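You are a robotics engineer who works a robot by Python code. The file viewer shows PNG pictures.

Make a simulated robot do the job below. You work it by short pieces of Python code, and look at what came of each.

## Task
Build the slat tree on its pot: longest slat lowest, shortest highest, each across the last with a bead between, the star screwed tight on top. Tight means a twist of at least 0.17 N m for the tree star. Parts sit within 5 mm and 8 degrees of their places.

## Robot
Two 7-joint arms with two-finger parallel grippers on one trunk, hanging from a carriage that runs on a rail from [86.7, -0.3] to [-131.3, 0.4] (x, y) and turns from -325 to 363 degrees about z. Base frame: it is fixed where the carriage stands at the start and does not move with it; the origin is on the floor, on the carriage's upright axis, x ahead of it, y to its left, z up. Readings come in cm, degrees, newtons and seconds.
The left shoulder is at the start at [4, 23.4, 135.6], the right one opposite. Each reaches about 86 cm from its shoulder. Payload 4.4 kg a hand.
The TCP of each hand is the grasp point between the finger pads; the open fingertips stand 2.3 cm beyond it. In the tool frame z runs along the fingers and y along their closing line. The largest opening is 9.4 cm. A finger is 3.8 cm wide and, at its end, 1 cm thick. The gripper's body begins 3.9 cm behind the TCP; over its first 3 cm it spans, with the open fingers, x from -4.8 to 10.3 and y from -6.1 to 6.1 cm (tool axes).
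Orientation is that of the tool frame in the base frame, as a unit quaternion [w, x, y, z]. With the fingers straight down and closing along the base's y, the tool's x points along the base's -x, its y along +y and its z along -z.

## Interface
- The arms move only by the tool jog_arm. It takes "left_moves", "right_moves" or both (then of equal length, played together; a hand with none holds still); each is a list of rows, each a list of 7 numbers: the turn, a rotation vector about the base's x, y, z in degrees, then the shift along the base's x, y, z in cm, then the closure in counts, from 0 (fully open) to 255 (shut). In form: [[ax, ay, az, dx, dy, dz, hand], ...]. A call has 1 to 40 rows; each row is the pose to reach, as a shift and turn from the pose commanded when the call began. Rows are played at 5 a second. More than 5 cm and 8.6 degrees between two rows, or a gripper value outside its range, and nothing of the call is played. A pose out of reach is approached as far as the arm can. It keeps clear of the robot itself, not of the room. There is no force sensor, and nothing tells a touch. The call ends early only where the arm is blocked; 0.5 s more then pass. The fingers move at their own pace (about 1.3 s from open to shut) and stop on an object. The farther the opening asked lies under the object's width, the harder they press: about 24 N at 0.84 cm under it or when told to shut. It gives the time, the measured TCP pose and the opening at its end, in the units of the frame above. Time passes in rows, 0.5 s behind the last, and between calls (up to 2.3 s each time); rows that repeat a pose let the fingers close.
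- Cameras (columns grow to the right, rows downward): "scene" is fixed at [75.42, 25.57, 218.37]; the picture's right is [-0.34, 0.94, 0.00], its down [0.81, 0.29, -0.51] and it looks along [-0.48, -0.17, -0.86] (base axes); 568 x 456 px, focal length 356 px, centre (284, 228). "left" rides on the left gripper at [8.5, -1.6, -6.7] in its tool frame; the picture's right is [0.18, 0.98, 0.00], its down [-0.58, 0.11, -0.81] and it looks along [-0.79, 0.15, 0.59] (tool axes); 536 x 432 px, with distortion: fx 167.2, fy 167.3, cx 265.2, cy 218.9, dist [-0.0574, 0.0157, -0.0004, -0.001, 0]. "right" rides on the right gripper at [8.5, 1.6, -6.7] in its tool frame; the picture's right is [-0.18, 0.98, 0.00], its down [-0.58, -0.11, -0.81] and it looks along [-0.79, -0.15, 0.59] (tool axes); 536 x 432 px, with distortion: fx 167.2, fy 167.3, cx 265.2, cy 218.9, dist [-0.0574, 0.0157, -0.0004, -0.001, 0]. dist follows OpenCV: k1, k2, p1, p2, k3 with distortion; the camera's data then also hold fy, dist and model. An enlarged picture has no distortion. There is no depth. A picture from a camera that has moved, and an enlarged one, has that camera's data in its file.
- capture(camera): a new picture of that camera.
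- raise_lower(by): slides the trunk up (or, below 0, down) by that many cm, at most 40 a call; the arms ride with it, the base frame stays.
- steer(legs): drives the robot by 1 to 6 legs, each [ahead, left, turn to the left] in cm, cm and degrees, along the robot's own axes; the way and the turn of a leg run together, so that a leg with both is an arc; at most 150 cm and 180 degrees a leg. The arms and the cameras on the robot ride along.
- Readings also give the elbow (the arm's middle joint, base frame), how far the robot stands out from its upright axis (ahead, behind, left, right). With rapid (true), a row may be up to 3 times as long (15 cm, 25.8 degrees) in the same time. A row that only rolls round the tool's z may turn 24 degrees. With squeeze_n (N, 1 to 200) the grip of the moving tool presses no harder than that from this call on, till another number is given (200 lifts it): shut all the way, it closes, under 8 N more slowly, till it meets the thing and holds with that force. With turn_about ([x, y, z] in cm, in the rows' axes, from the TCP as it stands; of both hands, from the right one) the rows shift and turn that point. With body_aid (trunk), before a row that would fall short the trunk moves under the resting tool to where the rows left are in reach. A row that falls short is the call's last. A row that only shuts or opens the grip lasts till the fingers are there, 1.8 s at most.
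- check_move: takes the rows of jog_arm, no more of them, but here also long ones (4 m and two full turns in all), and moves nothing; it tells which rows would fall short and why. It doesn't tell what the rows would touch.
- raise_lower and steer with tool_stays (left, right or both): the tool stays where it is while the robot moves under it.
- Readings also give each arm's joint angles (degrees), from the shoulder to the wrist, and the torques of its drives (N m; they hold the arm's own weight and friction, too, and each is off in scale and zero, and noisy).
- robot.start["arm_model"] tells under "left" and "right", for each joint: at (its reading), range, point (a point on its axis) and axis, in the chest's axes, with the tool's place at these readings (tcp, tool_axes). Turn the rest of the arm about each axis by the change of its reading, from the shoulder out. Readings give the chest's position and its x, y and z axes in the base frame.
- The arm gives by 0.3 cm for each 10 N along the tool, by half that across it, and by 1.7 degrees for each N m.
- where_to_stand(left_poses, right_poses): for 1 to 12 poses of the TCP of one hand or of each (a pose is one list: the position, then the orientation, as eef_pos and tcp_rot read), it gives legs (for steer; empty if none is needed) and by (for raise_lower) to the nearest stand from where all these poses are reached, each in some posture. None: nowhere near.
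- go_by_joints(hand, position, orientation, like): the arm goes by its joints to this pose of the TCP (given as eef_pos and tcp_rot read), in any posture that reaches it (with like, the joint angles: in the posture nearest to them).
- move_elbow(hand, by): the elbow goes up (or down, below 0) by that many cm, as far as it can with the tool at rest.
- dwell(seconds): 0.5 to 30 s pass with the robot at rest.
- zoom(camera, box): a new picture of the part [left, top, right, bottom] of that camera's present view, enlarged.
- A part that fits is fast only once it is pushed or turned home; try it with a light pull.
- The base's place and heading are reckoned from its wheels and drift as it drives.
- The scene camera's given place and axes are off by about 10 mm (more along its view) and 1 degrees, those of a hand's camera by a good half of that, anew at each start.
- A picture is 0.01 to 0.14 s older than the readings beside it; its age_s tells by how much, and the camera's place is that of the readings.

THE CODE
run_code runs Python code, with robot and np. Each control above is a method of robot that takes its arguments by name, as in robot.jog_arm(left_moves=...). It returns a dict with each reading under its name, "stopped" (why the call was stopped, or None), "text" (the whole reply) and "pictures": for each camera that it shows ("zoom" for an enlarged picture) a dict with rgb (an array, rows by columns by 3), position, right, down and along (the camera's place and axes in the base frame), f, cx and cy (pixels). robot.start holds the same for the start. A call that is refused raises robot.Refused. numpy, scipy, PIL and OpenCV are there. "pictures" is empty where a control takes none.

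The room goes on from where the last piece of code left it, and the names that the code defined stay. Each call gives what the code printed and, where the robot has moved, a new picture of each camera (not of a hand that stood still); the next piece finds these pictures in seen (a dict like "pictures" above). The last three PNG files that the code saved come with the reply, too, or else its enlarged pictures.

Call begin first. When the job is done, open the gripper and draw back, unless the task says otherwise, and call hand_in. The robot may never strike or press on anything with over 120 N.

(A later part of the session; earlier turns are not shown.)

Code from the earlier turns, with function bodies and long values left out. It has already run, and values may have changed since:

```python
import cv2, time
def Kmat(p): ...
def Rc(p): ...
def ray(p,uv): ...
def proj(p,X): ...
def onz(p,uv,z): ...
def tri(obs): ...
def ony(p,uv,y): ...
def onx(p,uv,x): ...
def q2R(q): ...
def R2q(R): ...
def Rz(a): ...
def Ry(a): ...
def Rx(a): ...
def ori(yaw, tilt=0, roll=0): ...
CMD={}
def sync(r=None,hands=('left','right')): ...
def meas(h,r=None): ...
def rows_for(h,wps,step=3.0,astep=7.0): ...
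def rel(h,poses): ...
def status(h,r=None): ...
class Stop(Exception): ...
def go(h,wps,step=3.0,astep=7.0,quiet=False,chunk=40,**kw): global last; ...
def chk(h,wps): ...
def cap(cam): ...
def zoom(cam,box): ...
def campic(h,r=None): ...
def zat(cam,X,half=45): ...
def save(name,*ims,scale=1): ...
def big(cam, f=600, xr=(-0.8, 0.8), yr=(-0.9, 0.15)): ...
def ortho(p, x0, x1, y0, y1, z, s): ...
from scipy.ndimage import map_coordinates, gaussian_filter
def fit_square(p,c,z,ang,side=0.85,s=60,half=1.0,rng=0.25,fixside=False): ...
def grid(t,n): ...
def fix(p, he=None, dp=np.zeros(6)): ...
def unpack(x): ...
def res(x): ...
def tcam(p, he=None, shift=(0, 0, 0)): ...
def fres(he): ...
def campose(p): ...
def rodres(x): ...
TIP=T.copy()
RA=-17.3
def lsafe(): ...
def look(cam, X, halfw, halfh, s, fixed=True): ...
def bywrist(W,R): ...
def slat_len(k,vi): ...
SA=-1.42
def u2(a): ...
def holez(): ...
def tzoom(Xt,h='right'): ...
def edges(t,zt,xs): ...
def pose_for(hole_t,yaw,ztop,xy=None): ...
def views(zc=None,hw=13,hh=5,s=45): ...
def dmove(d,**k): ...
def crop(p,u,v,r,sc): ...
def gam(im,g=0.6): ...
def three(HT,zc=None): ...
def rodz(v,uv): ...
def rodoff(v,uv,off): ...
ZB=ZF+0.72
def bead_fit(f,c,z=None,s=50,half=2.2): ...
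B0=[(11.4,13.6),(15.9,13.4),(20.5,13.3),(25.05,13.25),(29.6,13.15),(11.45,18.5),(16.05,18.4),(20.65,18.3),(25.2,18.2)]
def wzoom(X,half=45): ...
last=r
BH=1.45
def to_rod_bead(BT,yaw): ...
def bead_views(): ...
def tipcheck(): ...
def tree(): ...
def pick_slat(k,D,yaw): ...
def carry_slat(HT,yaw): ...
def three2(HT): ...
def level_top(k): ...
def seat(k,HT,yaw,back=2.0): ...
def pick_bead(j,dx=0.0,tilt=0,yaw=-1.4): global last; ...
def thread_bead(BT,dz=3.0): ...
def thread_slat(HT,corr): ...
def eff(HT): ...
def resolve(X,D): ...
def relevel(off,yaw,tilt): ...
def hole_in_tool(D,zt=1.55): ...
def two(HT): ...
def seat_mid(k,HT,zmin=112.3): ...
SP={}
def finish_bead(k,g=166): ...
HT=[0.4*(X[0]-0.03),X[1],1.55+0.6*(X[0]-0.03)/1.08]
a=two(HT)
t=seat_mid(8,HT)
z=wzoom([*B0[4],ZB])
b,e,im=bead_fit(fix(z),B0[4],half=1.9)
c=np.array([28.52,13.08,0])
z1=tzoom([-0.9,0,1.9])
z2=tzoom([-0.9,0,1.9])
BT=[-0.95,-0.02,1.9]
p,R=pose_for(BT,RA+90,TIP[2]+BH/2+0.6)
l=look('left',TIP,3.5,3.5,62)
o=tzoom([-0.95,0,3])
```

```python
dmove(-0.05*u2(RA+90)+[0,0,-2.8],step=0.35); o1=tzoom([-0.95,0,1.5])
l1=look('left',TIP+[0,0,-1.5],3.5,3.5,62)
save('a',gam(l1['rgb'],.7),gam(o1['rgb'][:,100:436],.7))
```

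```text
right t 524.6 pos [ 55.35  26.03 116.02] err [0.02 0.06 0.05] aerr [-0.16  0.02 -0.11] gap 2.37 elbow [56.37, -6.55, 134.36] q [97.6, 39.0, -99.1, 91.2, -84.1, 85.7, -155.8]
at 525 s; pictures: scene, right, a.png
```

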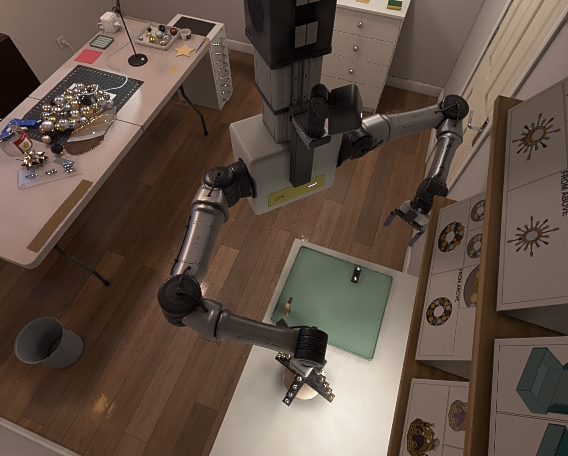

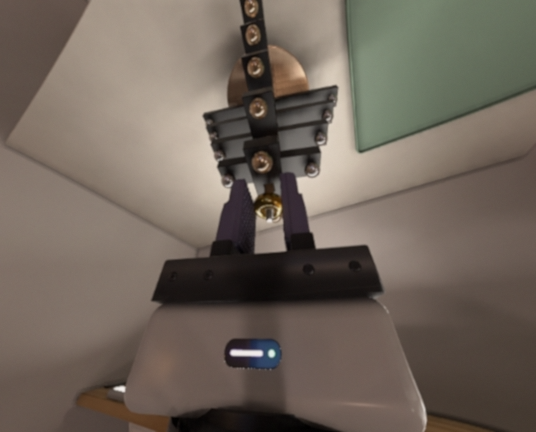

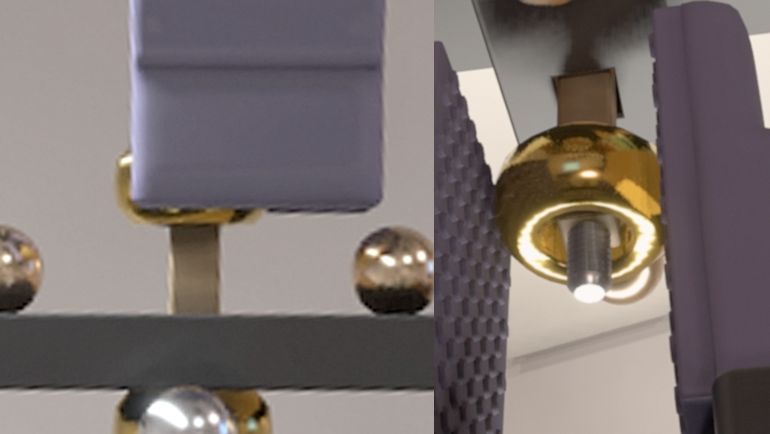

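```python
dmove([0,0,-1.27],step=0.4)
go('right',dict(g=160,hold=2),quiet=True)
p=CMD['right'][0].copy(); p[2]=121.5; go('right',dict(p=p,hold=1),step=1.5,quiet=True); t=tree()
ZP=89.05
X,hz,im=pick_slat('S2',0,SA-180)
HT=[0.4*(X[0]-0.03),X[1],1.55+0.6*(X[0]-0.03)/1.08]; print(HT)
carry_slat(HT,RA)
save('a',t,np.clip(im*2.,0,255).astype(np.uint8)); save('b',*two(HT))
```

```text
right t 525.7 pos [ 55.39  26.11 114.7 ] err [ 0.06  0.14 -0.  ] aerr [ 0.    0.   -0.11] gap 2.37 elbow [56.25, -6.62, 133.89] q [96.4, 38.9, -99.4, 91.2, -85.1, 84.5, -155.7]
right t 536.6 pos [12.36 34.65 92.01] err [0.02 0.08 0.01] aerr [0.23 0.23 0.04] gap 3.88 elbow [37.08, 18.7, 122.55] q [79.8, -11.5, -117.9, 91.2, -101.8, 64.6, 154.5]
hole seen [12.38 34.7  87.32] 0.9159127263193692 expected [12.34 34.57]
right t 537.6 pos [12.46 34.71 88.95] err [ 0.12  0.14 -0.05] aerr [0.35 0.22 0.04] gap 3.88 elbow [36.87, 17.61, 119.15] q [74.1, -10.8, -117.3, 87.6, -106.2, 65.8, 152.4]
right t 539.0 pos [12.46 34.68 88.93] err [ 0.12  0.11 -0.07] aerr [0.23 0.23 0.04] gap 2.55 elbow [36.87, 17.61, 119.15] q [74.1, -10.9, -117.3, 87.6, -106.2, 65.7, 152.4]
right t 540.0 pos [12.58 34.72 93.07] err [0.24 0.15 0.07] aerr [0.23 0.23 0.04] gap 2.55 elbow [38.11, 17.84, 121.8] q [77.9, -9.7, -114.1, 92.1, -103.8, 68.7, 153.7]
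hole in tool [-0.05 -0.01  1.55] [-0.05 -0.02  1.55] 0.9092061141068923
[np.float64(-0.03185471140664957), np.float64(-0.016252654164347007), np.float64(1.5057573452685422)]
right t 550.9 pos [ 55.76  27.03 118.81] err [ 0.14  0.09 -0.04] aerr [ 0.03  0.23 -0.06] gap 2.55 elbow [56.22, -5.55, 132.45] q [92.3, 37.7, -87.3, 88.5, -88.1, 94.0, -66.5]
at 551 s; pictures: scene, right, a.png, b.png
```

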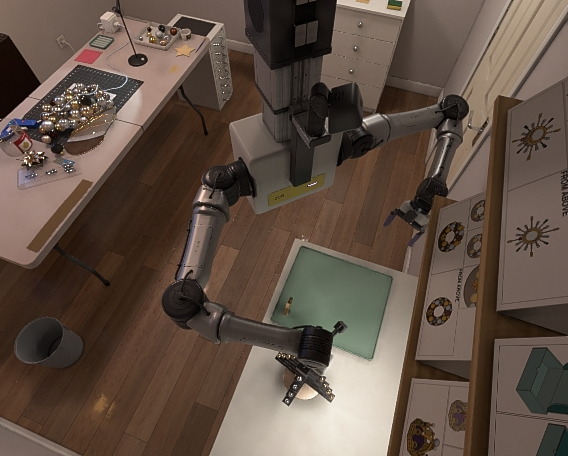

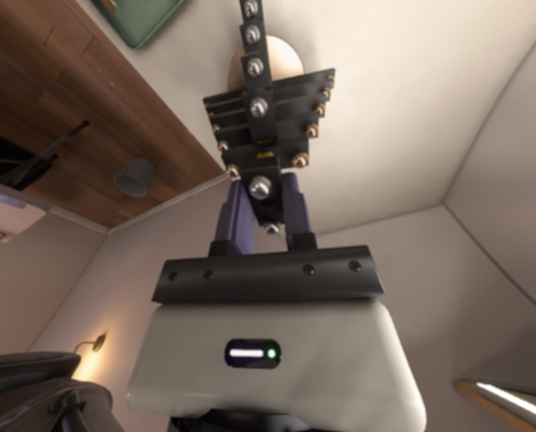

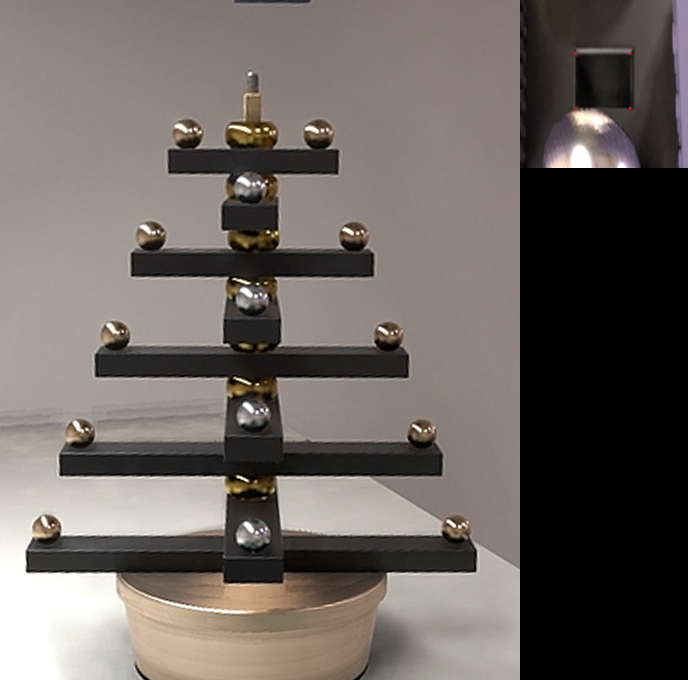

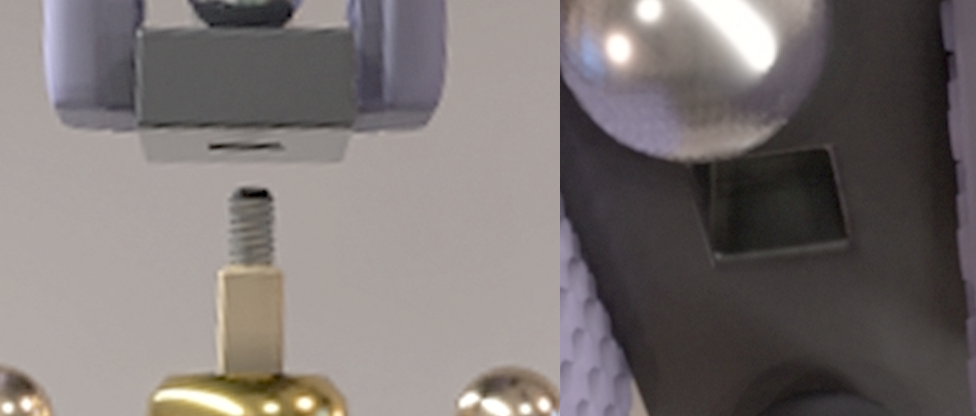

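```python
dmove(-0.05*u2(RA+90)+[0,0,-0.1]); dmove([0,0,-1.28],hold=2)
save('b',*two(HT))
```

```text
right t 551.4 pos [ 55.74  27.04 118.82] err [0.13 0.15 0.07] aerr [ 0.03  0.23 -0.06] gap 2.55 elbow [56.22, -5.55, 132.45] q [92.3, 37.7, -87.3, 88.5, -88.1, 94.0, -66.5]
right t 552.5 pos [ 55.76  26.98 117.49] err [0.15 0.09 0.02] aerr [ 0.03  0.23 -0.06] gap 2.55 elbow [56.46, -5.92, 132.09] q [91.2, 37.9, -87.7, 88.8, -88.9, 93.0, -66.4]
at 553 s; pictures: scene, right, b.png
```

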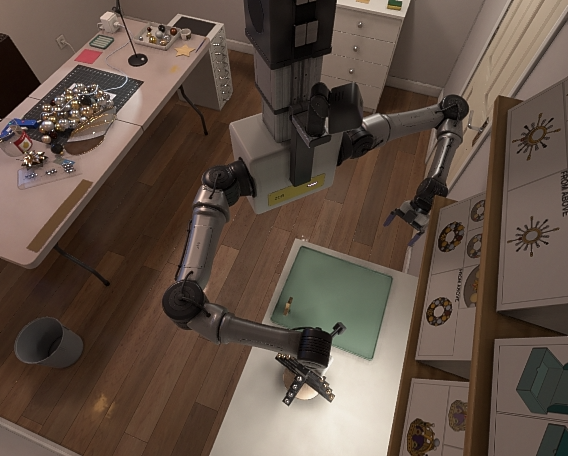

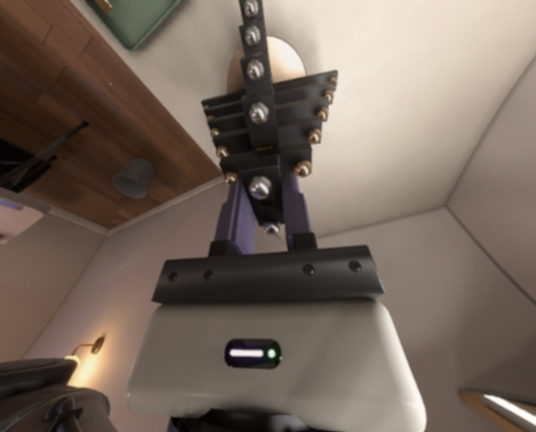

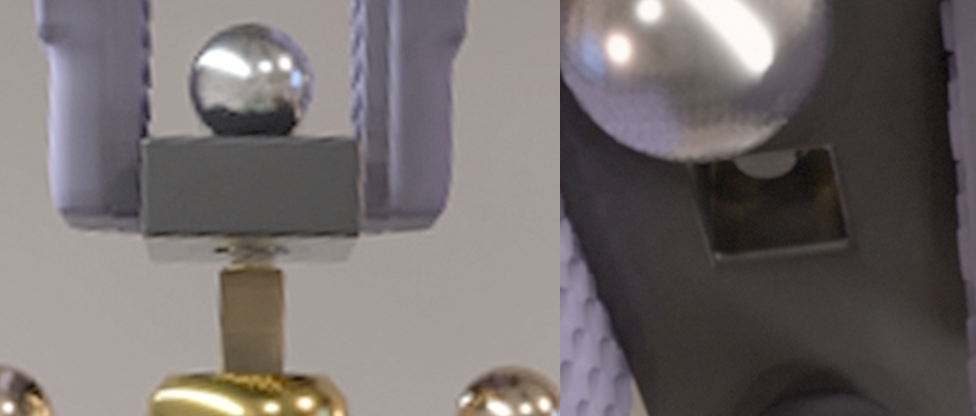

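```python
dmove(-0.06*u2(RA)+[0,0,-0.05]); dmove([0,0,-1.35],step=0.3)
save('b',*two(HT))
```

```text
right t 553.0 pos [ 55.67  27.09 117.49] err [0.12 0.18 0.07] aerr [ 0.03  0.23 -0.06] gap 2.55 elbow [56.21, -5.83, 131.9] q [91.2, 37.7, -87.7, 88.7, -88.9, 93.0, -66.4]
right t 554.4 pos [ 55.63  26.96 115.94] err [ 0.08  0.05 -0.13] aerr [ 0.03  0.23 -0.06] gap 2.55 elbow [56.12, -5.56, 131.66] q [90.4, 37.9, -89.3, 89.0, -89.5, 91.0, -66.3]
at 554 s; pictures: scene, right, b.png
```

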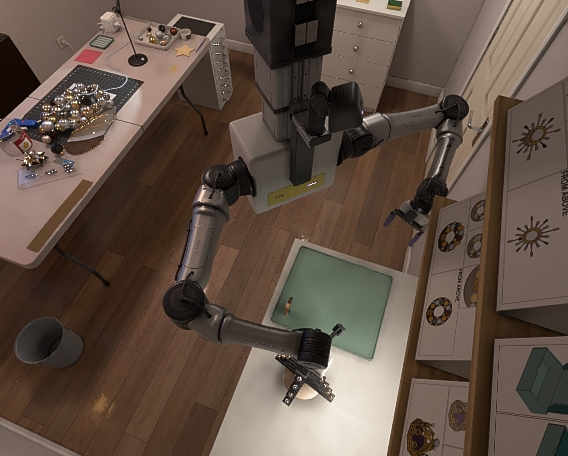

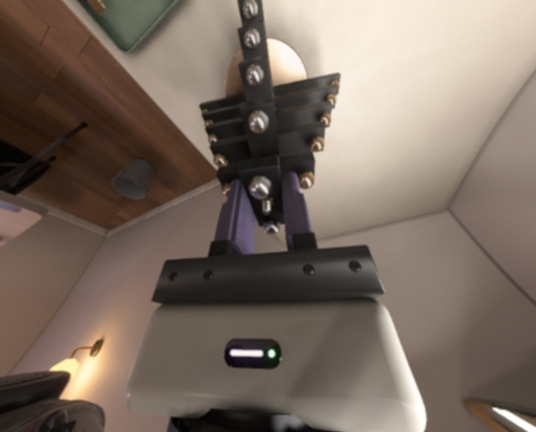

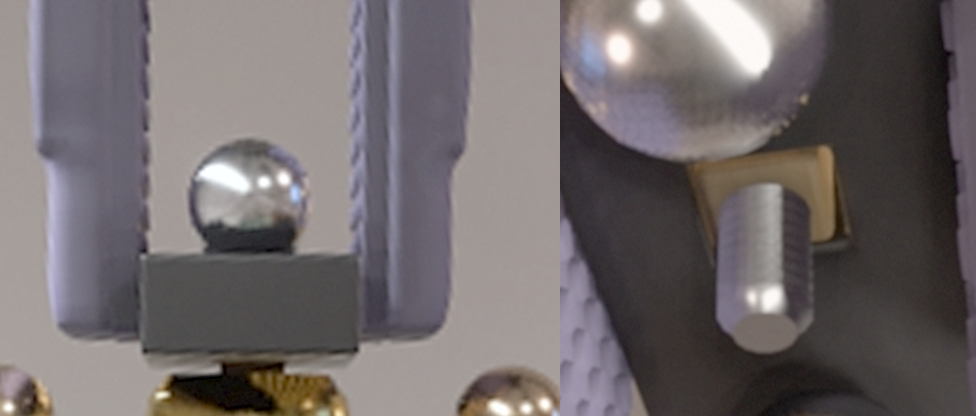

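```python
dmove([0,0,-0.1]); go('right',dict(g=155,hold=2),quiet=True)
p=CMD['right'][0].copy(); p[2]=121.5; go('right',dict(p=p,hold=1),step=1.5,quiet=True); t=tree()
SC=np.array([35.27,13.85,0.])
go('right',[dict(p=[40,20,121.5],g=150),dict(p=SC+[0,0,108],R=ori(-1.35,0)),dict(p=SC+[0,0,99],hold=2)])
z=big('right',f=900,xr=(-0.25,0.25),yr=(-0.65,0.1)); f=fix(z); im=z['rgb'].copy()
for k,v in SP.items():
    u=proj(f,v); cv2.drawMarker(im,(int(u[0]),int(u[1])),(255,0,0),0,8)
save('a',t,im); zst=z
```

```text
right t 554.8 pos [ 55.56  26.9  116.03] err [ 0.01 -0.01  0.06] aerr [ 0.03  0.23 -0.06] gap 2.55 elbow [56.13, -5.71, 131.57] q [90.3, 37.9, -89.3, 89.0, -89.6, 90.9, -66.3]
right t 560.9 pos [35.48 13.86 99.11] err [0.21 0.01 0.11] aerr [-0.23  0.35  0.09] gap 3.85 elbow [55.9, -10.59, 122.34] q [73.1, 43.8, -102.1, 129.8, -114.6, 80.2, -43.9]
at 561 s; pictures: scene, right, a.png
```

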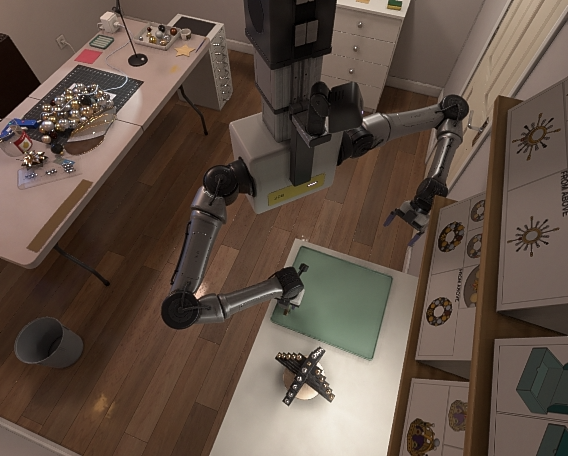

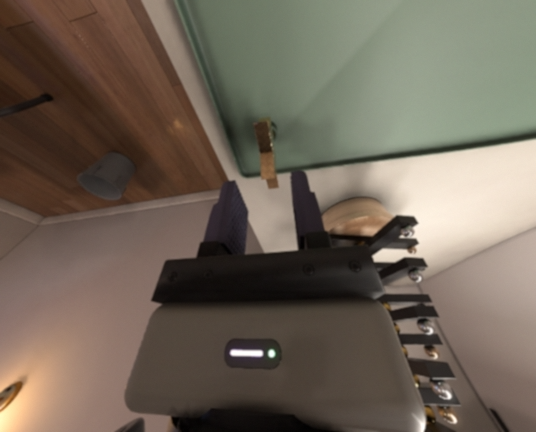

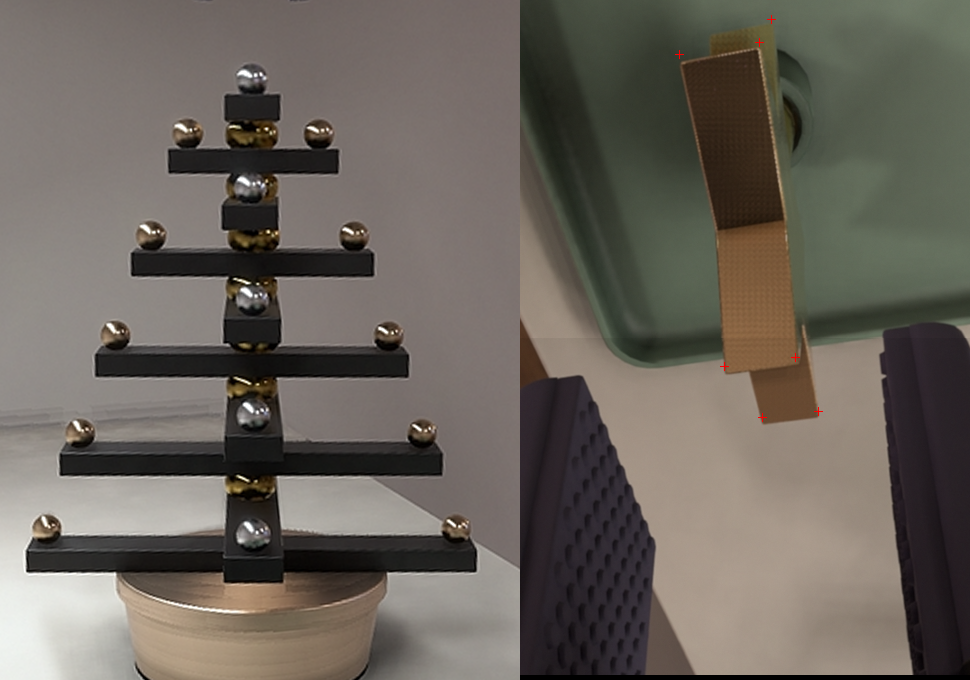

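```python
SC=np.array([35.3,13.85,0.])
go('right',dict(p=SC+[0,0,91.8],step=1.2,hold=2))
s1=tzoom([2,0,0.5])
go('right',dict(g=255,hold=4))
s2=tzoom([2,0,0.5])
go('right',dict(p=SC+[0,0,95],step=0.6))
go('right',dict(p=SC+[0,0,102],step=2,hold=1))
s3=tzoom([2,0,0.5])
save('a',s1['rgb'][:,100:436],s2['rgb'][:,100:436],s3['rgb'][:,100:436],look('left',SC+[0,0,99],5,7,31))
```

```text
right t 562.7 pos [35.39 14.   91.72] err [ 0.09  0.15 -0.08] aerr [-0.34  0.35 -0.03] gap 3.85 elbow [54.64, -10.51, 118.15] q [65.7, 41.7, -105.5, 122.1, -123.0, 74.7, -45.8]
right t 564.5 pos [35.45 13.96 91.67] err [ 0.15  0.11 -0.13] aerr [-0.23  0.35 -0.03] gap 1.2 elbow [54.52, -10.28, 118.29] q [65.7, 41.6, -105.4, 122.1, -123.0, 74.7, -45.8]
right t 566.1 pos [35.29 13.96 94.94] err [-0.01  0.11 -0.06] aerr [-0.23  0.35 -0.03] gap 1.2 elbow [55.25, -10.3, 119.57] q [69.7, 42.6, -104.7, 126.0, -119.3, 76.9, -44.6]
right t 567.3 pos [ 35.33  13.8  102.11] err [ 0.03 -0.05  0.11] aerr [-0.23  0.35 -0.03] gap 1.2 elbow [56.09, -10.79, 123.39] q [76.2, 44.5, -99.8, 132.5, -110.3, 82.7, -43.2]
at 567 s; pictures: scene, right, a.png
```

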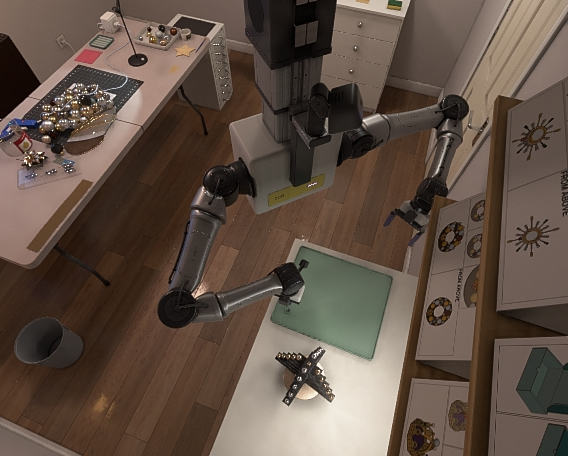

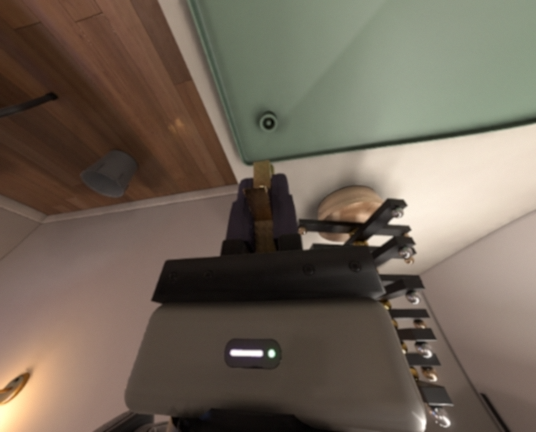

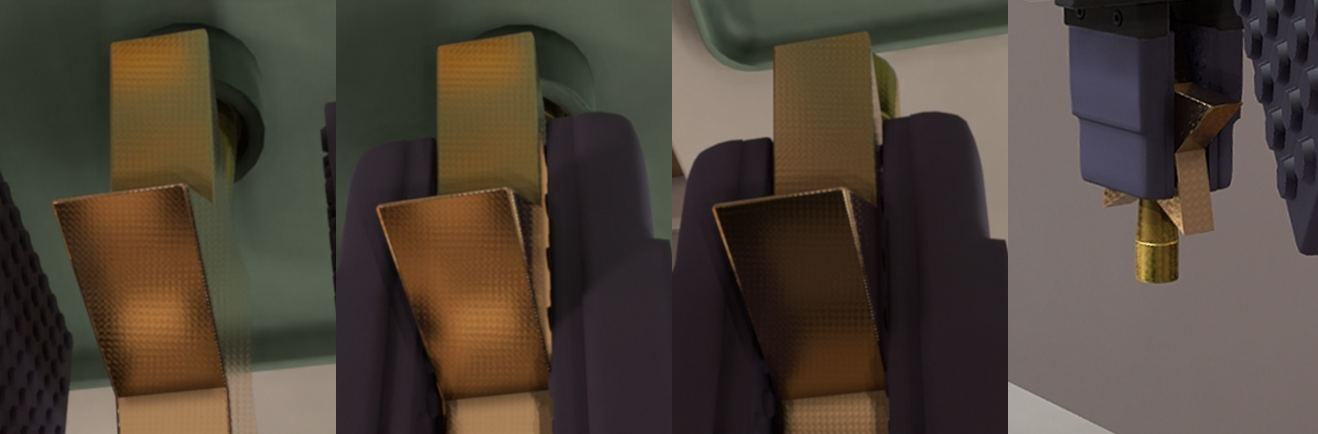

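```python
H0=np.array([TIP[0]-0.08,TIP[1]-0.07,122.4])
go('right',[dict(p=[36,15,125]),dict(p=H0+[-4,-3,2.6],R=ori(40,0)),dict(p=H0+[0,0,2],R=ori(RA+90,0)),dict(p=H0,step=0.8,hold=2)])
ims=[]
for yaw in (RA+90,RA,RA-90,RA-180):
    go('right',dict(R=ori(yaw,0),hold=2),astep=12)
    ims.append(gam(look('left',TIP+[0,0,1.3],2.5,3.2,80)['rgb'],.7))
    print(last['right_joint torques'])
save('a',*ims)
```

```text
right t 572.2 pos [ 55.66  26.92 122.33] err [ 0.09  0.07 -0.07] aerr [0.   0.   0.05] gap 1.2 elbow [56.13, -5.39, 133.52] q [93.1, 37.1, -83.0, 87.8, -87.9, 99.0, -156.5]
right t 572.9 pos [ 55.65  26.91 122.33] err [ 0.08  0.06 -0.07] aerr [0.   0.   0.05] gap 1.2 elbow [56.13, -5.39, 133.52] q [93.1, 37.1, -83.0, 87.8, -87.9, 99.0, -156.5]
[20.02, 0.2, 10.34, -0.76, -0.01, 0.19, 0.14]
right t 575.0 pos [ 55.67  26.87 122.45] err [0.1  0.02 0.05] aerr [-0.23  0.03  0.28] gap 1.2 elbow [56.15, -5.32, 133.58] q [92.4, 37.3, -83.1, 88.1, -88.3, 98.6, -66.5]
[19.56, 1.01, 10.49, -0.46, -0.03, 0.17, 0.15]
right t 577.2 pos [ 55.73  26.97 122.42] err [0.16 0.12 0.02] aerr [0.05 0.32 0.21] gap 1.2 elbow [56.16, -5.53, 133.75] q [92.1, 37.3, -82.6, 87.9, -88.4, 98.7, 23.2]
[19.31, 0.27, 10.61, -0.87, -0.05, 0.09, 0.16]
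right t 579.3 pos [ 55.53  27.01 122.48] err [-0.04  0.16  0.08] aerr [0.02 0.11 0.16] gap 1.2 elbow [56.15, -5.31, 133.48] q [91.9, 37.2, -82.3, 88.1, -88.8, 98.9, 113.6]
[19.24, 0.34, 10.32, -0.51, 0.03, 0.21, 0.09]
at 579 s; pictures: scene, right, a.png
```

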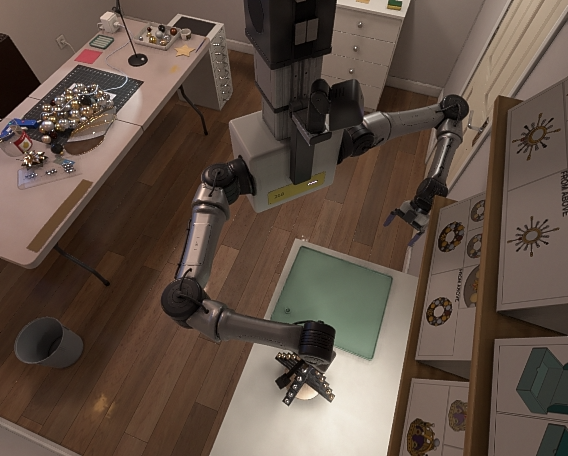

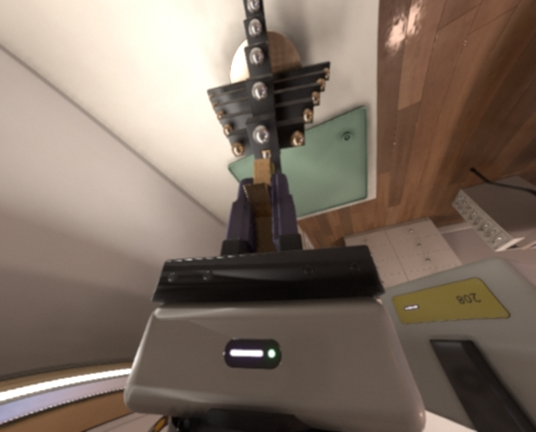

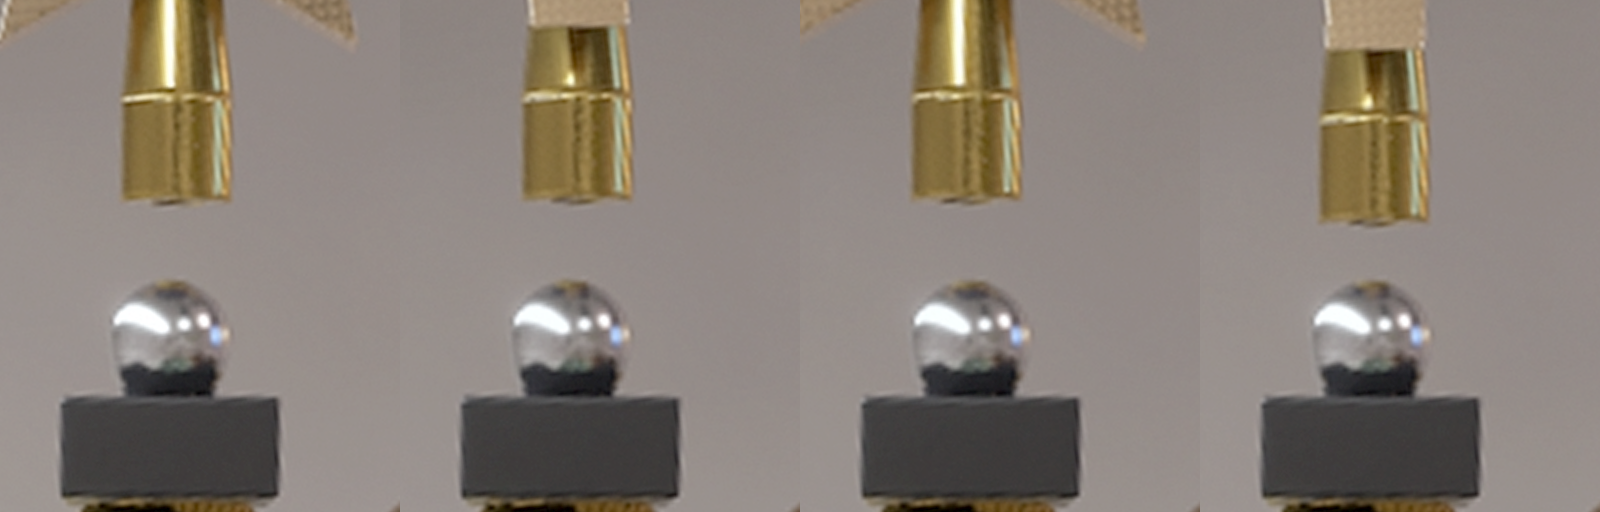

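```python
s4=tzoom([2,0,0.5]); print(campose(s4)[0], last['chest position'])
o=tzoom([0,0,7])
l=look('left',TIP+[0,0,3],4.3,4.3,50)
save('a',s3['rgb'][:,100:436],s4['rgb'][:,100:436],gam(o['rgb'][:,100:436]),l)
```

```text
[ 55.69  26.94 122.37] [0.04, -0.02, 132.12]
at 579 s; pictures: a.png
```

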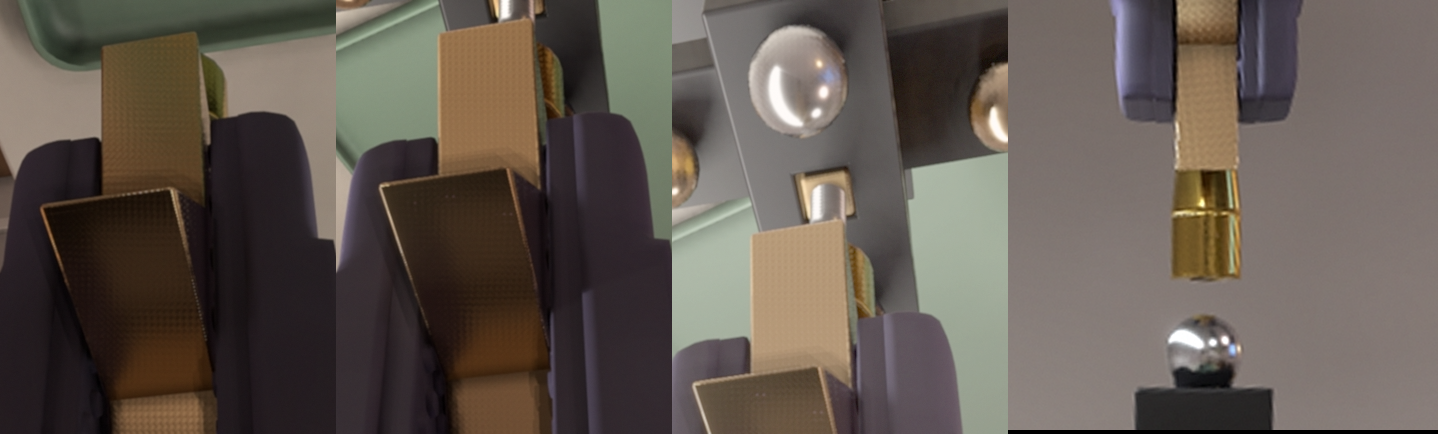

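```python
def setyaw(y0,y1,dz=0,rate=15,hold=1,quiet=False,**kw):
    n=max(1,int(np.ceil(abs(y1-y0)/45))); p=CMD['right'][0].copy()
    w=[dict(R=ori(y0+(y1-y0)*i/n,0),p=p+[0,0,dz*i/n]) for i in range(1,n+1)]; w[-1]['hold']=hold
    return go('right',w,astep=rate,quiet=quiet,**kw)
Y0=RA+90
setyaw(RA-180,Y0,rate=15,hold=2)
def sview(): 
    v=look('left',TIP+[0,0,1.6],2.6,2.8,70); return gam(v['rgb'],.75)
ims=[sview()]
for dz in (0.8,0.35,0.25):
    dmove([0,0,-dz],step=0.25,hold=2); ims.append(sview()); print(last['right_joint torques'])
save('a',*ims)
```

```text
right t 583.6 pos [ 55.63  26.9  122.38] err [ 0.06  0.05 -0.02] aerr [ 0.07 -0.09 -0.11] gap 1.2 elbow [56.15, -5.23, 132.59] q [89.8, 37.1, -79.0, 88.3, -90.7, 100.7, -156.3]
right t 584.9 pos [ 55.73  26.95 121.65] err [0.16 0.1  0.05] aerr [ 0.07 -0.09 -0.11] gap 1.2 elbow [56.09, -5.36, 132.02] q [89.1, 37.2, -79.3, 88.5, -91.2, 100.0, -156.2]
[19.77, 0.94, 10.49, -0.35, 0.07, 0.19, 0.13]
right t 585.8 pos [ 55.69  26.98 121.29] err [0.12 0.13 0.04] aerr [ 0.07 -0.09 -0.11] gap 1.2 elbow [55.89, -5.1, 131.89] q [88.8, 37.2, -79.4, 88.6, -91.4, 99.7, -156.2]
[19.46, 0.86, 10.36, -0.15, 0.04, 0.21, 0.13]
right t 586.5 pos [ 55.73  26.86 121.  ] err [ 0.16  0.01 -0.  ] aerr [ 0.14 -0.18 -0.11] gap 1.2 elbow [55.91, -5.55, 131.71] q [88.6, 37.3, -79.5, 88.7, -91.6, 99.5, -156.2]
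[19.38, 1.54, 10.42, -0.25, 0.06, 0.24, 0.13]
at 587 s; pictures: scene, right, a.png
```

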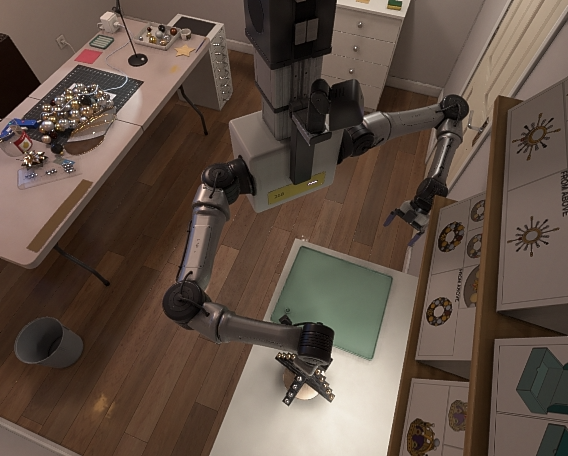

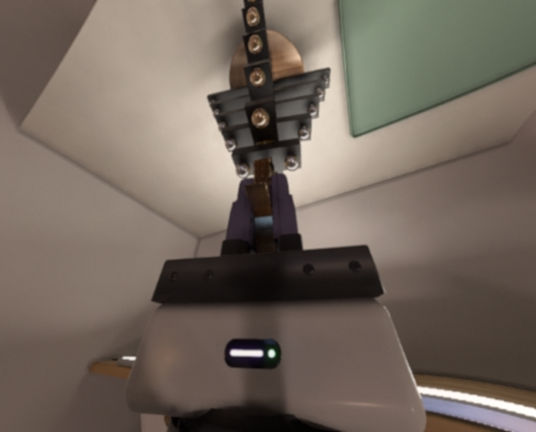

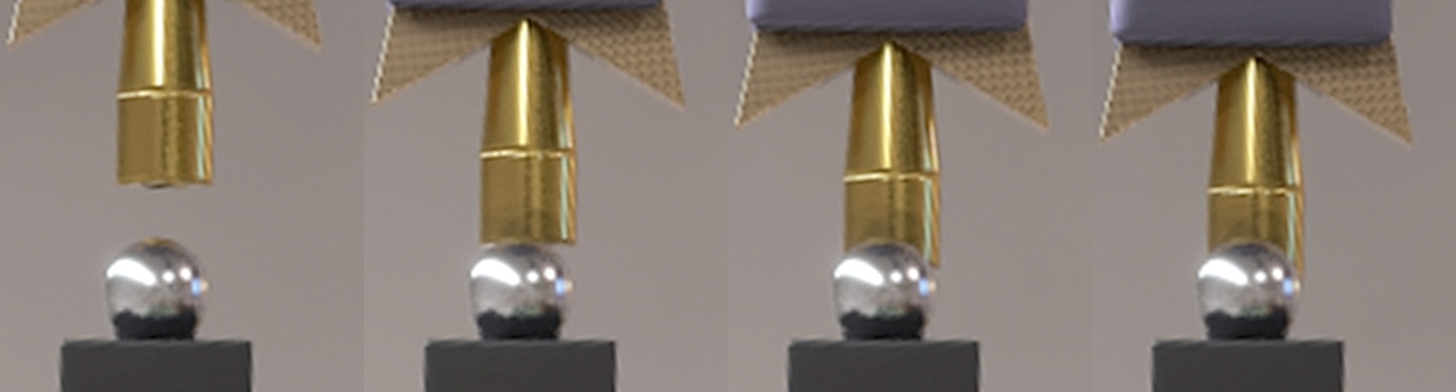

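```python
def seam(im):
    g=im[:,:,:].astype(float).sum(2); 
    col=g[:,125:150].mean(1); d=col-gaussian_filter(col,6); d[:80]=0; d[275:]=0; k=int(np.argmax(d)); 
    return k+0.5*(d[k-1]-d[k+1])/(d[k-1]-2*d[k]+d[k+1])
print([round(seam(i),1) for i in ims])
ims=[]
for d in (0.07*u2(Y0)+[0,0,-0.0],[0,0,-0.2],[0,0,-0.2]):
    dmove(d,step=0.25,hold=2); ims.append(sview()); print(seam(ims[-1]),last['right_joint torques'])
save('a',*ims,tzoom([2,0,0.5])['rgb'][:392,100:436])
```

```text
[np.float64(93.5), np.float64(152.8), np.float64(176.3), np.float64(190.1)]
right t 587.2 pos [ 55.7   26.87 121.15] err [ 0.11 -0.04  0.15] aerr [ 0.07 -0.09 -0.11] gap 1.2 elbow [56.03, -5.42, 131.66] q [88.6, 37.2, -79.5, 88.4, -91.5, 99.5, -156.4]
191.75815169036085 [19.68, 0.68, 10.38, 0.02, -0.1, 0.19, 0.16]
right t 587.9 pos [ 55.65  27.1  120.73] err [ 0.06  0.19 -0.07] aerr [ 0.07 -0.09 -0.11] gap 1.2 elbow [56.51, -5.24, 131.69] q [88.4, 37.2, -79.6, 88.5, -91.7, 99.4, -156.4]
212.22270852617615 [20.25, 0.62, 10.94, -0.23, 0.19, 0.44, 0.08]
right t 588.6 pos [ 55.66  27.1  120.73] err [0.07 0.19 0.13] aerr [ 0.07 -0.09 -0.11] gap 1.2 elbow [56.51, -5.24, 131.69] q [88.4, 37.1, -79.6, 88.4, -91.7, 99.4, -156.4]
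213.45926327794453 [18.47, 1.27, 9.71, -0.11, 0.01, 0.14, 0.09]
at 589 s; pictures: scene, right, a.png
```

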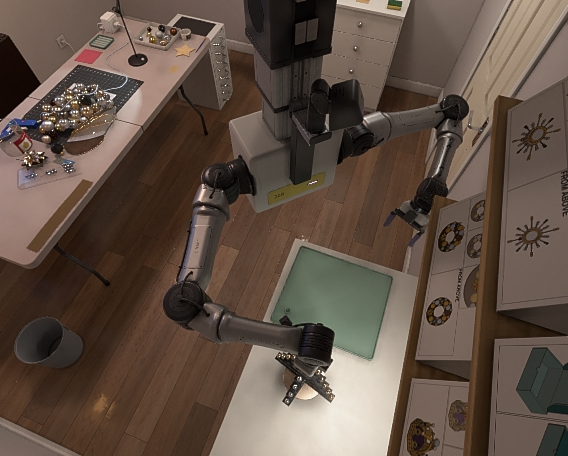

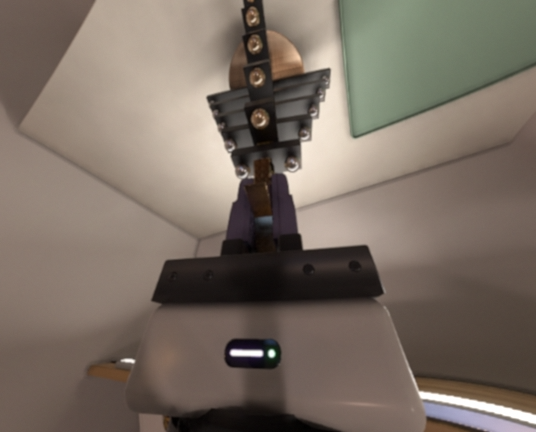

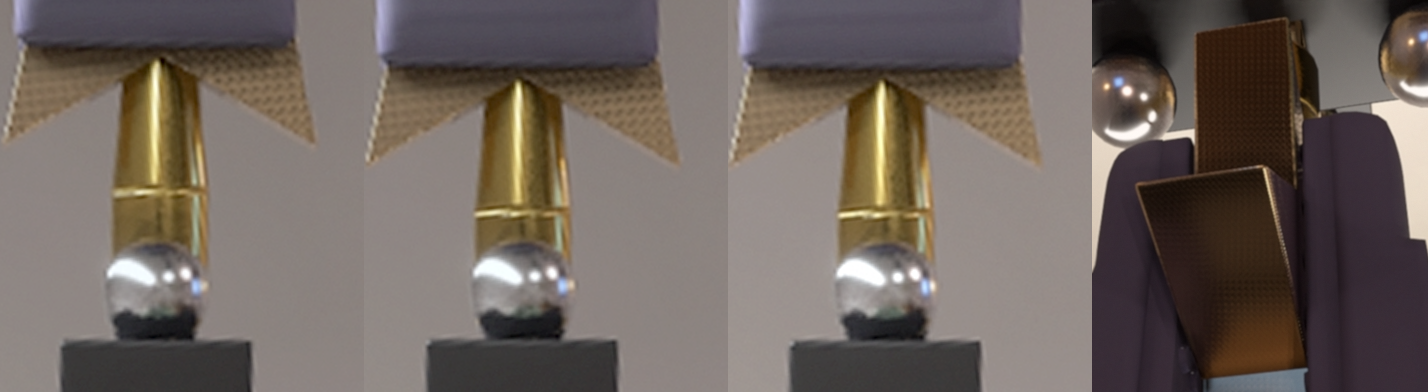

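```python
def potview():
    z=zoom('scene',[257,332,351,407]); return z
PV0=potview(); T0=tree()
ims=[sview()]
for i in range(2):
    setyaw(Y0-90*i,Y0-90*(i+1),dz=-0.03,rate=10,hold=2); ims.append(sview()); print(seam(ims[-1]),last['right_joint torques'])
save('a',*ims); save('b',PV0,potview())
```

```text
right t 591.1 pos [ 55.89  26.93 120.77] err [0.3  0.02 0.2 ] aerr [-0.23  0.03  0.16] gap 1.2 elbow [56.25, -5.0, 131.37] q [87.3, 36.9, -78.0, 88.3, -92.5, 100.5, -66.6]
214.78377763598195 [17.12, -0.3, 8.65, -0.01, -0.07, -0.36, 0.18]
right t 593.6 pos [ 55.73  26.93 120.8 ] err [0.14 0.02 0.26] aerr [-0.07  0.09  0.05] gap 1.2 elbow [56.09, -5.27, 130.54] q [85.9, 36.9, -75.9, 88.6, -93.5, 101.6, 23.6]
216.30789548376802 [18.36, -0.04, 9.38, 0.15, -0.16, -0.44, 0.23]
at 594 s; pictures: scene, right, a.png, b.png
```

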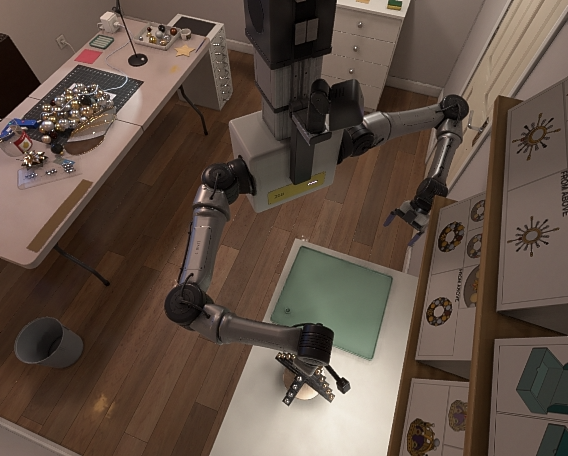

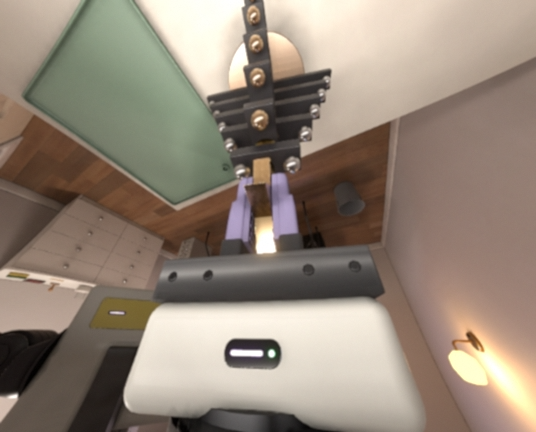

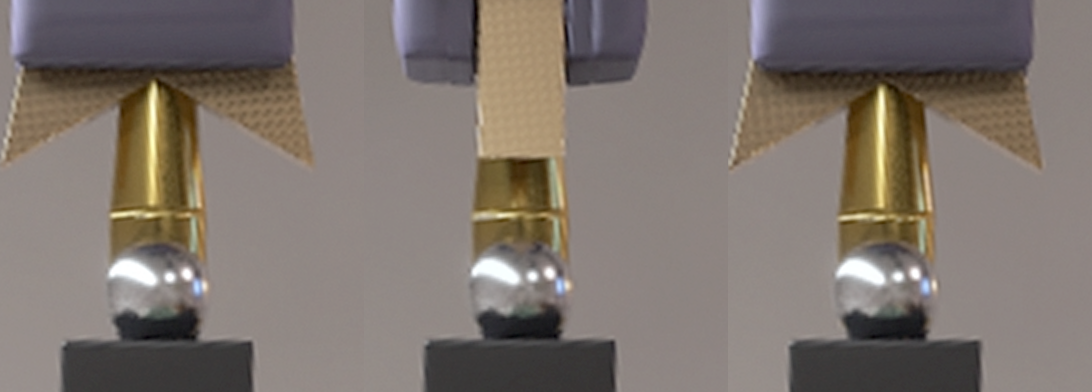

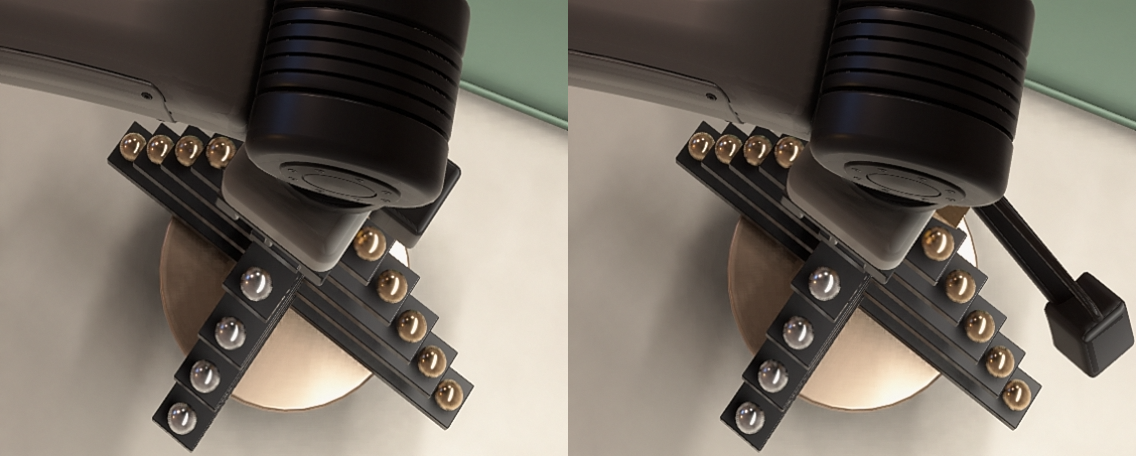

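```python
YC=Y0-180
setyaw(YC,YC-120,dz=0.0,rate=10,hold=2); YC-=120
ims=[sview()]; print(seam(ims[-1]),last['right_joint torques'])
dmove([0,0,0.35],step=0.2,hold=2); ims.append(sview()); print(seam(ims[-1]),last['right_joint torques'])
save('a',*ims,tzoom([2,0,0.5])['rgb'][:392,100:436])
```

```text
right t 596.5 pos [ 55.56  26.91 120.75] err [-0.03 -0.    0.21] aerr [0.   0.   0.27] gap 1.2 elbow [56.01, -4.95, 129.64] q [83.7, 36.3, -72.5, 88.5, -95.5, 103.6, 143.2]
218.95230977933215 [18.0, 1.55, 9.21, -0.1, -0.12, 0.25, 0.17]
right t 597.4 pos [ 55.56  26.91 120.76] err [-0.03 -0.   -0.13] aerr [0.   0.   0.27] gap 1.2 elbow [56.01, -4.95, 129.64] q [83.8, 36.2, -72.5, 88.5, -95.5, 103.6, 143.1]
219.09910751796141 [21.98, 1.09, 11.86, 0.69, 0.11, 0.35, 0.12]
at 597 s; pictures: scene, right, a.png
```

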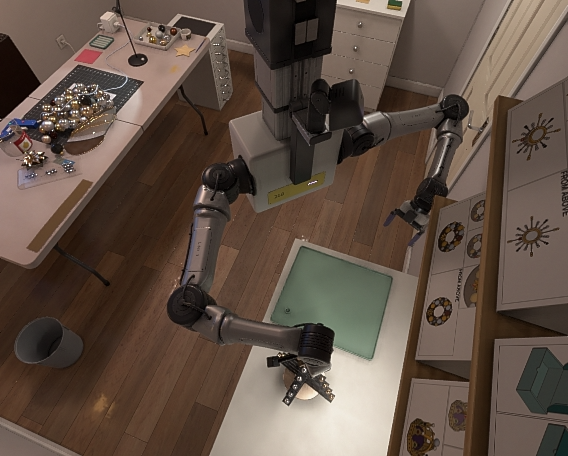

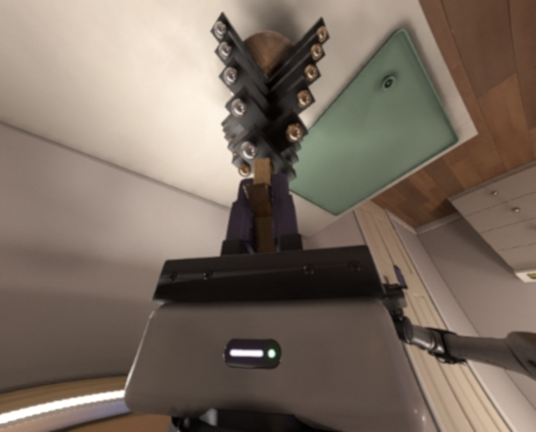

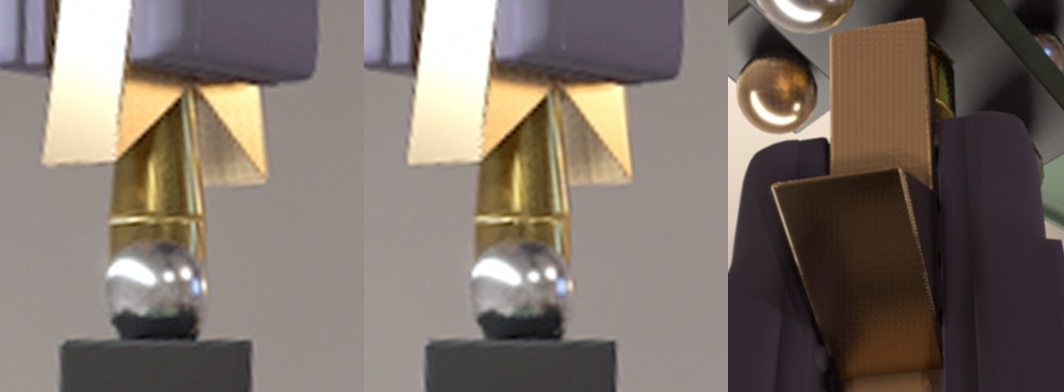

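```python
dmove([0,0,-0.2],step=0.2,hold=1)
AX=CMD['right'][0].copy()
def regrip(sq=8):
    global YC
    go('right',dict(g=0,hold=3),quiet=True)
    assert last['right_finger_gap']>9.2
    setyaw(YC,YC+180,rate=20,hold=1,quiet=True); YC+=180
    go('right',dict(g=205,hold=2),quiet=True)
    go('right',dict(g=255,hold=6),quiet=True,squeeze_n=sq)
    print('regrip gap',last['right_finger_gap'],'yaw',YC,'torques',last['right_joint torques'])
    if not 1.0<last['right_finger_gap']<1.4: raise Stop('regrip')
def stroke(total=180,inc=20,lim=0.30):
    global YC
    log=[]
    for i in range(int(round(total/inc))):
        setyaw(YC,YC-inc,dz=-0.1*inc/360,rate=7,hold=0,quiet=True); YC-=inc
        tq=last['right_joint torques'][6]; gp=last['right_finger_gap']; log.append((tq,gp))
        if tq>lim or gp>1.3: print('stopped at',YC,log); return False
    print(log); return True
regrip(); i0=sview(); ok=stroke(); i1=sview(); print(seam(i0),seam(i1)); status('right')
save('a',i0,i1,tzoom([2,0,0.5])['rgb'][:392,100:436])
```

```text
right t 597.9 pos [ 55.56  26.91 120.76] err [-0.03 -0.    0.07] aerr [0.   0.   0.27] gap 1.2 elbow [56.01, -4.95, 129.64] q [83.8, 36.2, -72.5, 88.5, -95.5, 103.6, 143.1]
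regrip gap 1.18 yaw -47.30000000000001 torques [19.82, 1.28, 10.3, -0.29, -0.14, 0.06, 0.16]
[(0.15, 1.18), (0.17, 1.18), (0.17, 1.18), (0.13, 1.18), (0.15, 1.18), (0.21, 1.18), (0.19, 1.18), (0.21, 1.19), (0.2, 1.18)]
219.13623547391595 221.49354733059988
right t 615.9 pos [ 55.7   26.87 120.78] err [ 0.11 -0.04  0.14] aerr [0.   0.   0.17] gap 1.18 elbow [55.63, -4.72, 128.65] q [82.4, 35.9, -70.3, 88.4, -96.8, 105.1, 142.9]
at 616 s; pictures: scene, a.png
```

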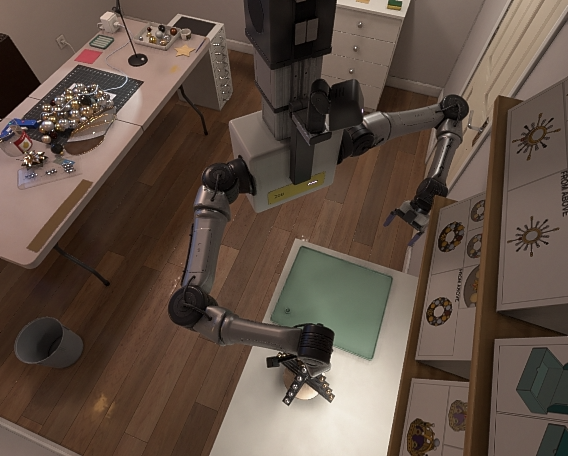

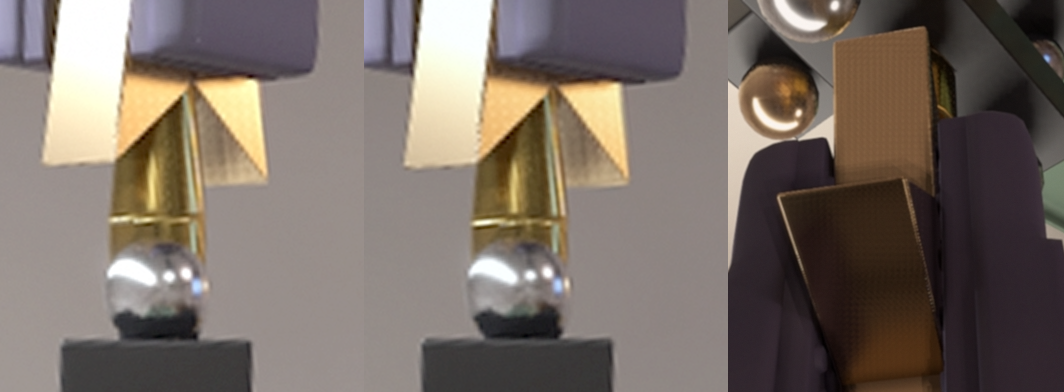

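```python
dmove(-0.04*u2(Y0),hold=0)
ims=[]
for n in range(3):
    regrip(); s0=seam(sview()); ok=stroke(); ims.append(sview()); print('seam',s0,seam(ims[-1]))
    if not ok: break
status('right'); save('a',*ims); save('b',PV0,potview())
```

```text
right t 616.1 pos [ 55.7   26.87 120.78] err [ 0.12 -0.01  0.14] aerr [0.   0.   0.27] gap 1.18 elbow [55.63, -4.72, 128.65] q [82.4, 35.9, -70.3, 88.4, -96.8, 105.1, 142.9]
regrip gap 1.18 yaw -47.30000000000001 torques [19.54, 1.16, 10.38, 0.19, 0.02, 0.18, 0.14]
[(0.2, 1.18), (0.17, 1.18), (0.14, 1.18), (0.12, 1.18), (0.18, 1.18), (0.14, 1.19), (0.17, 1.18), (0.19, 1.18), (0.19, 1.18)]
seam 222.90336013258394 224.86266498170414
regrip gap 1.17 yaw -47.30000000000001 torques [19.72, 1.11, 10.29, 0.1, 0.02, 0.16, 0.14]
[(0.15, 1.17), (0.16, 1.17), (0.17, 1.17), (0.18, 1.17), (0.18, 1.17), (0.17, 1.17), (0.13, 1.17), (0.2, 1.17), (0.14, 1.17)]
seam 226.4556972805092 229.00765336125738
regrip gap 1.2 yaw -47.30000000000001 torques [19.54, 1.07, 10.46, -0.2, -0.06, 0.07, 0.13]
[(0.16, 1.2), (0.21, 1.2), (0.12, 1.2), (0.18, 1.2), (0.16, 1.2), (0.15, 1.2), (0.17, 1.2), (0.21, 1.2), (0.19, 1.2)]
seam 229.28976746612236 232.89004834206753
right t 680.1 pos [ 55.66  26.83 120.23] err [ 0.08 -0.05 -0.26] aerr [0.   0.   0.17] gap 1.2 elbow [55.99, -4.57, 128.56] q [82.5, 36.1, -71.0, 88.6, -96.6, 104.4, 143.1]
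at 680 s; pictures: scene, right, a.png, b.png
```

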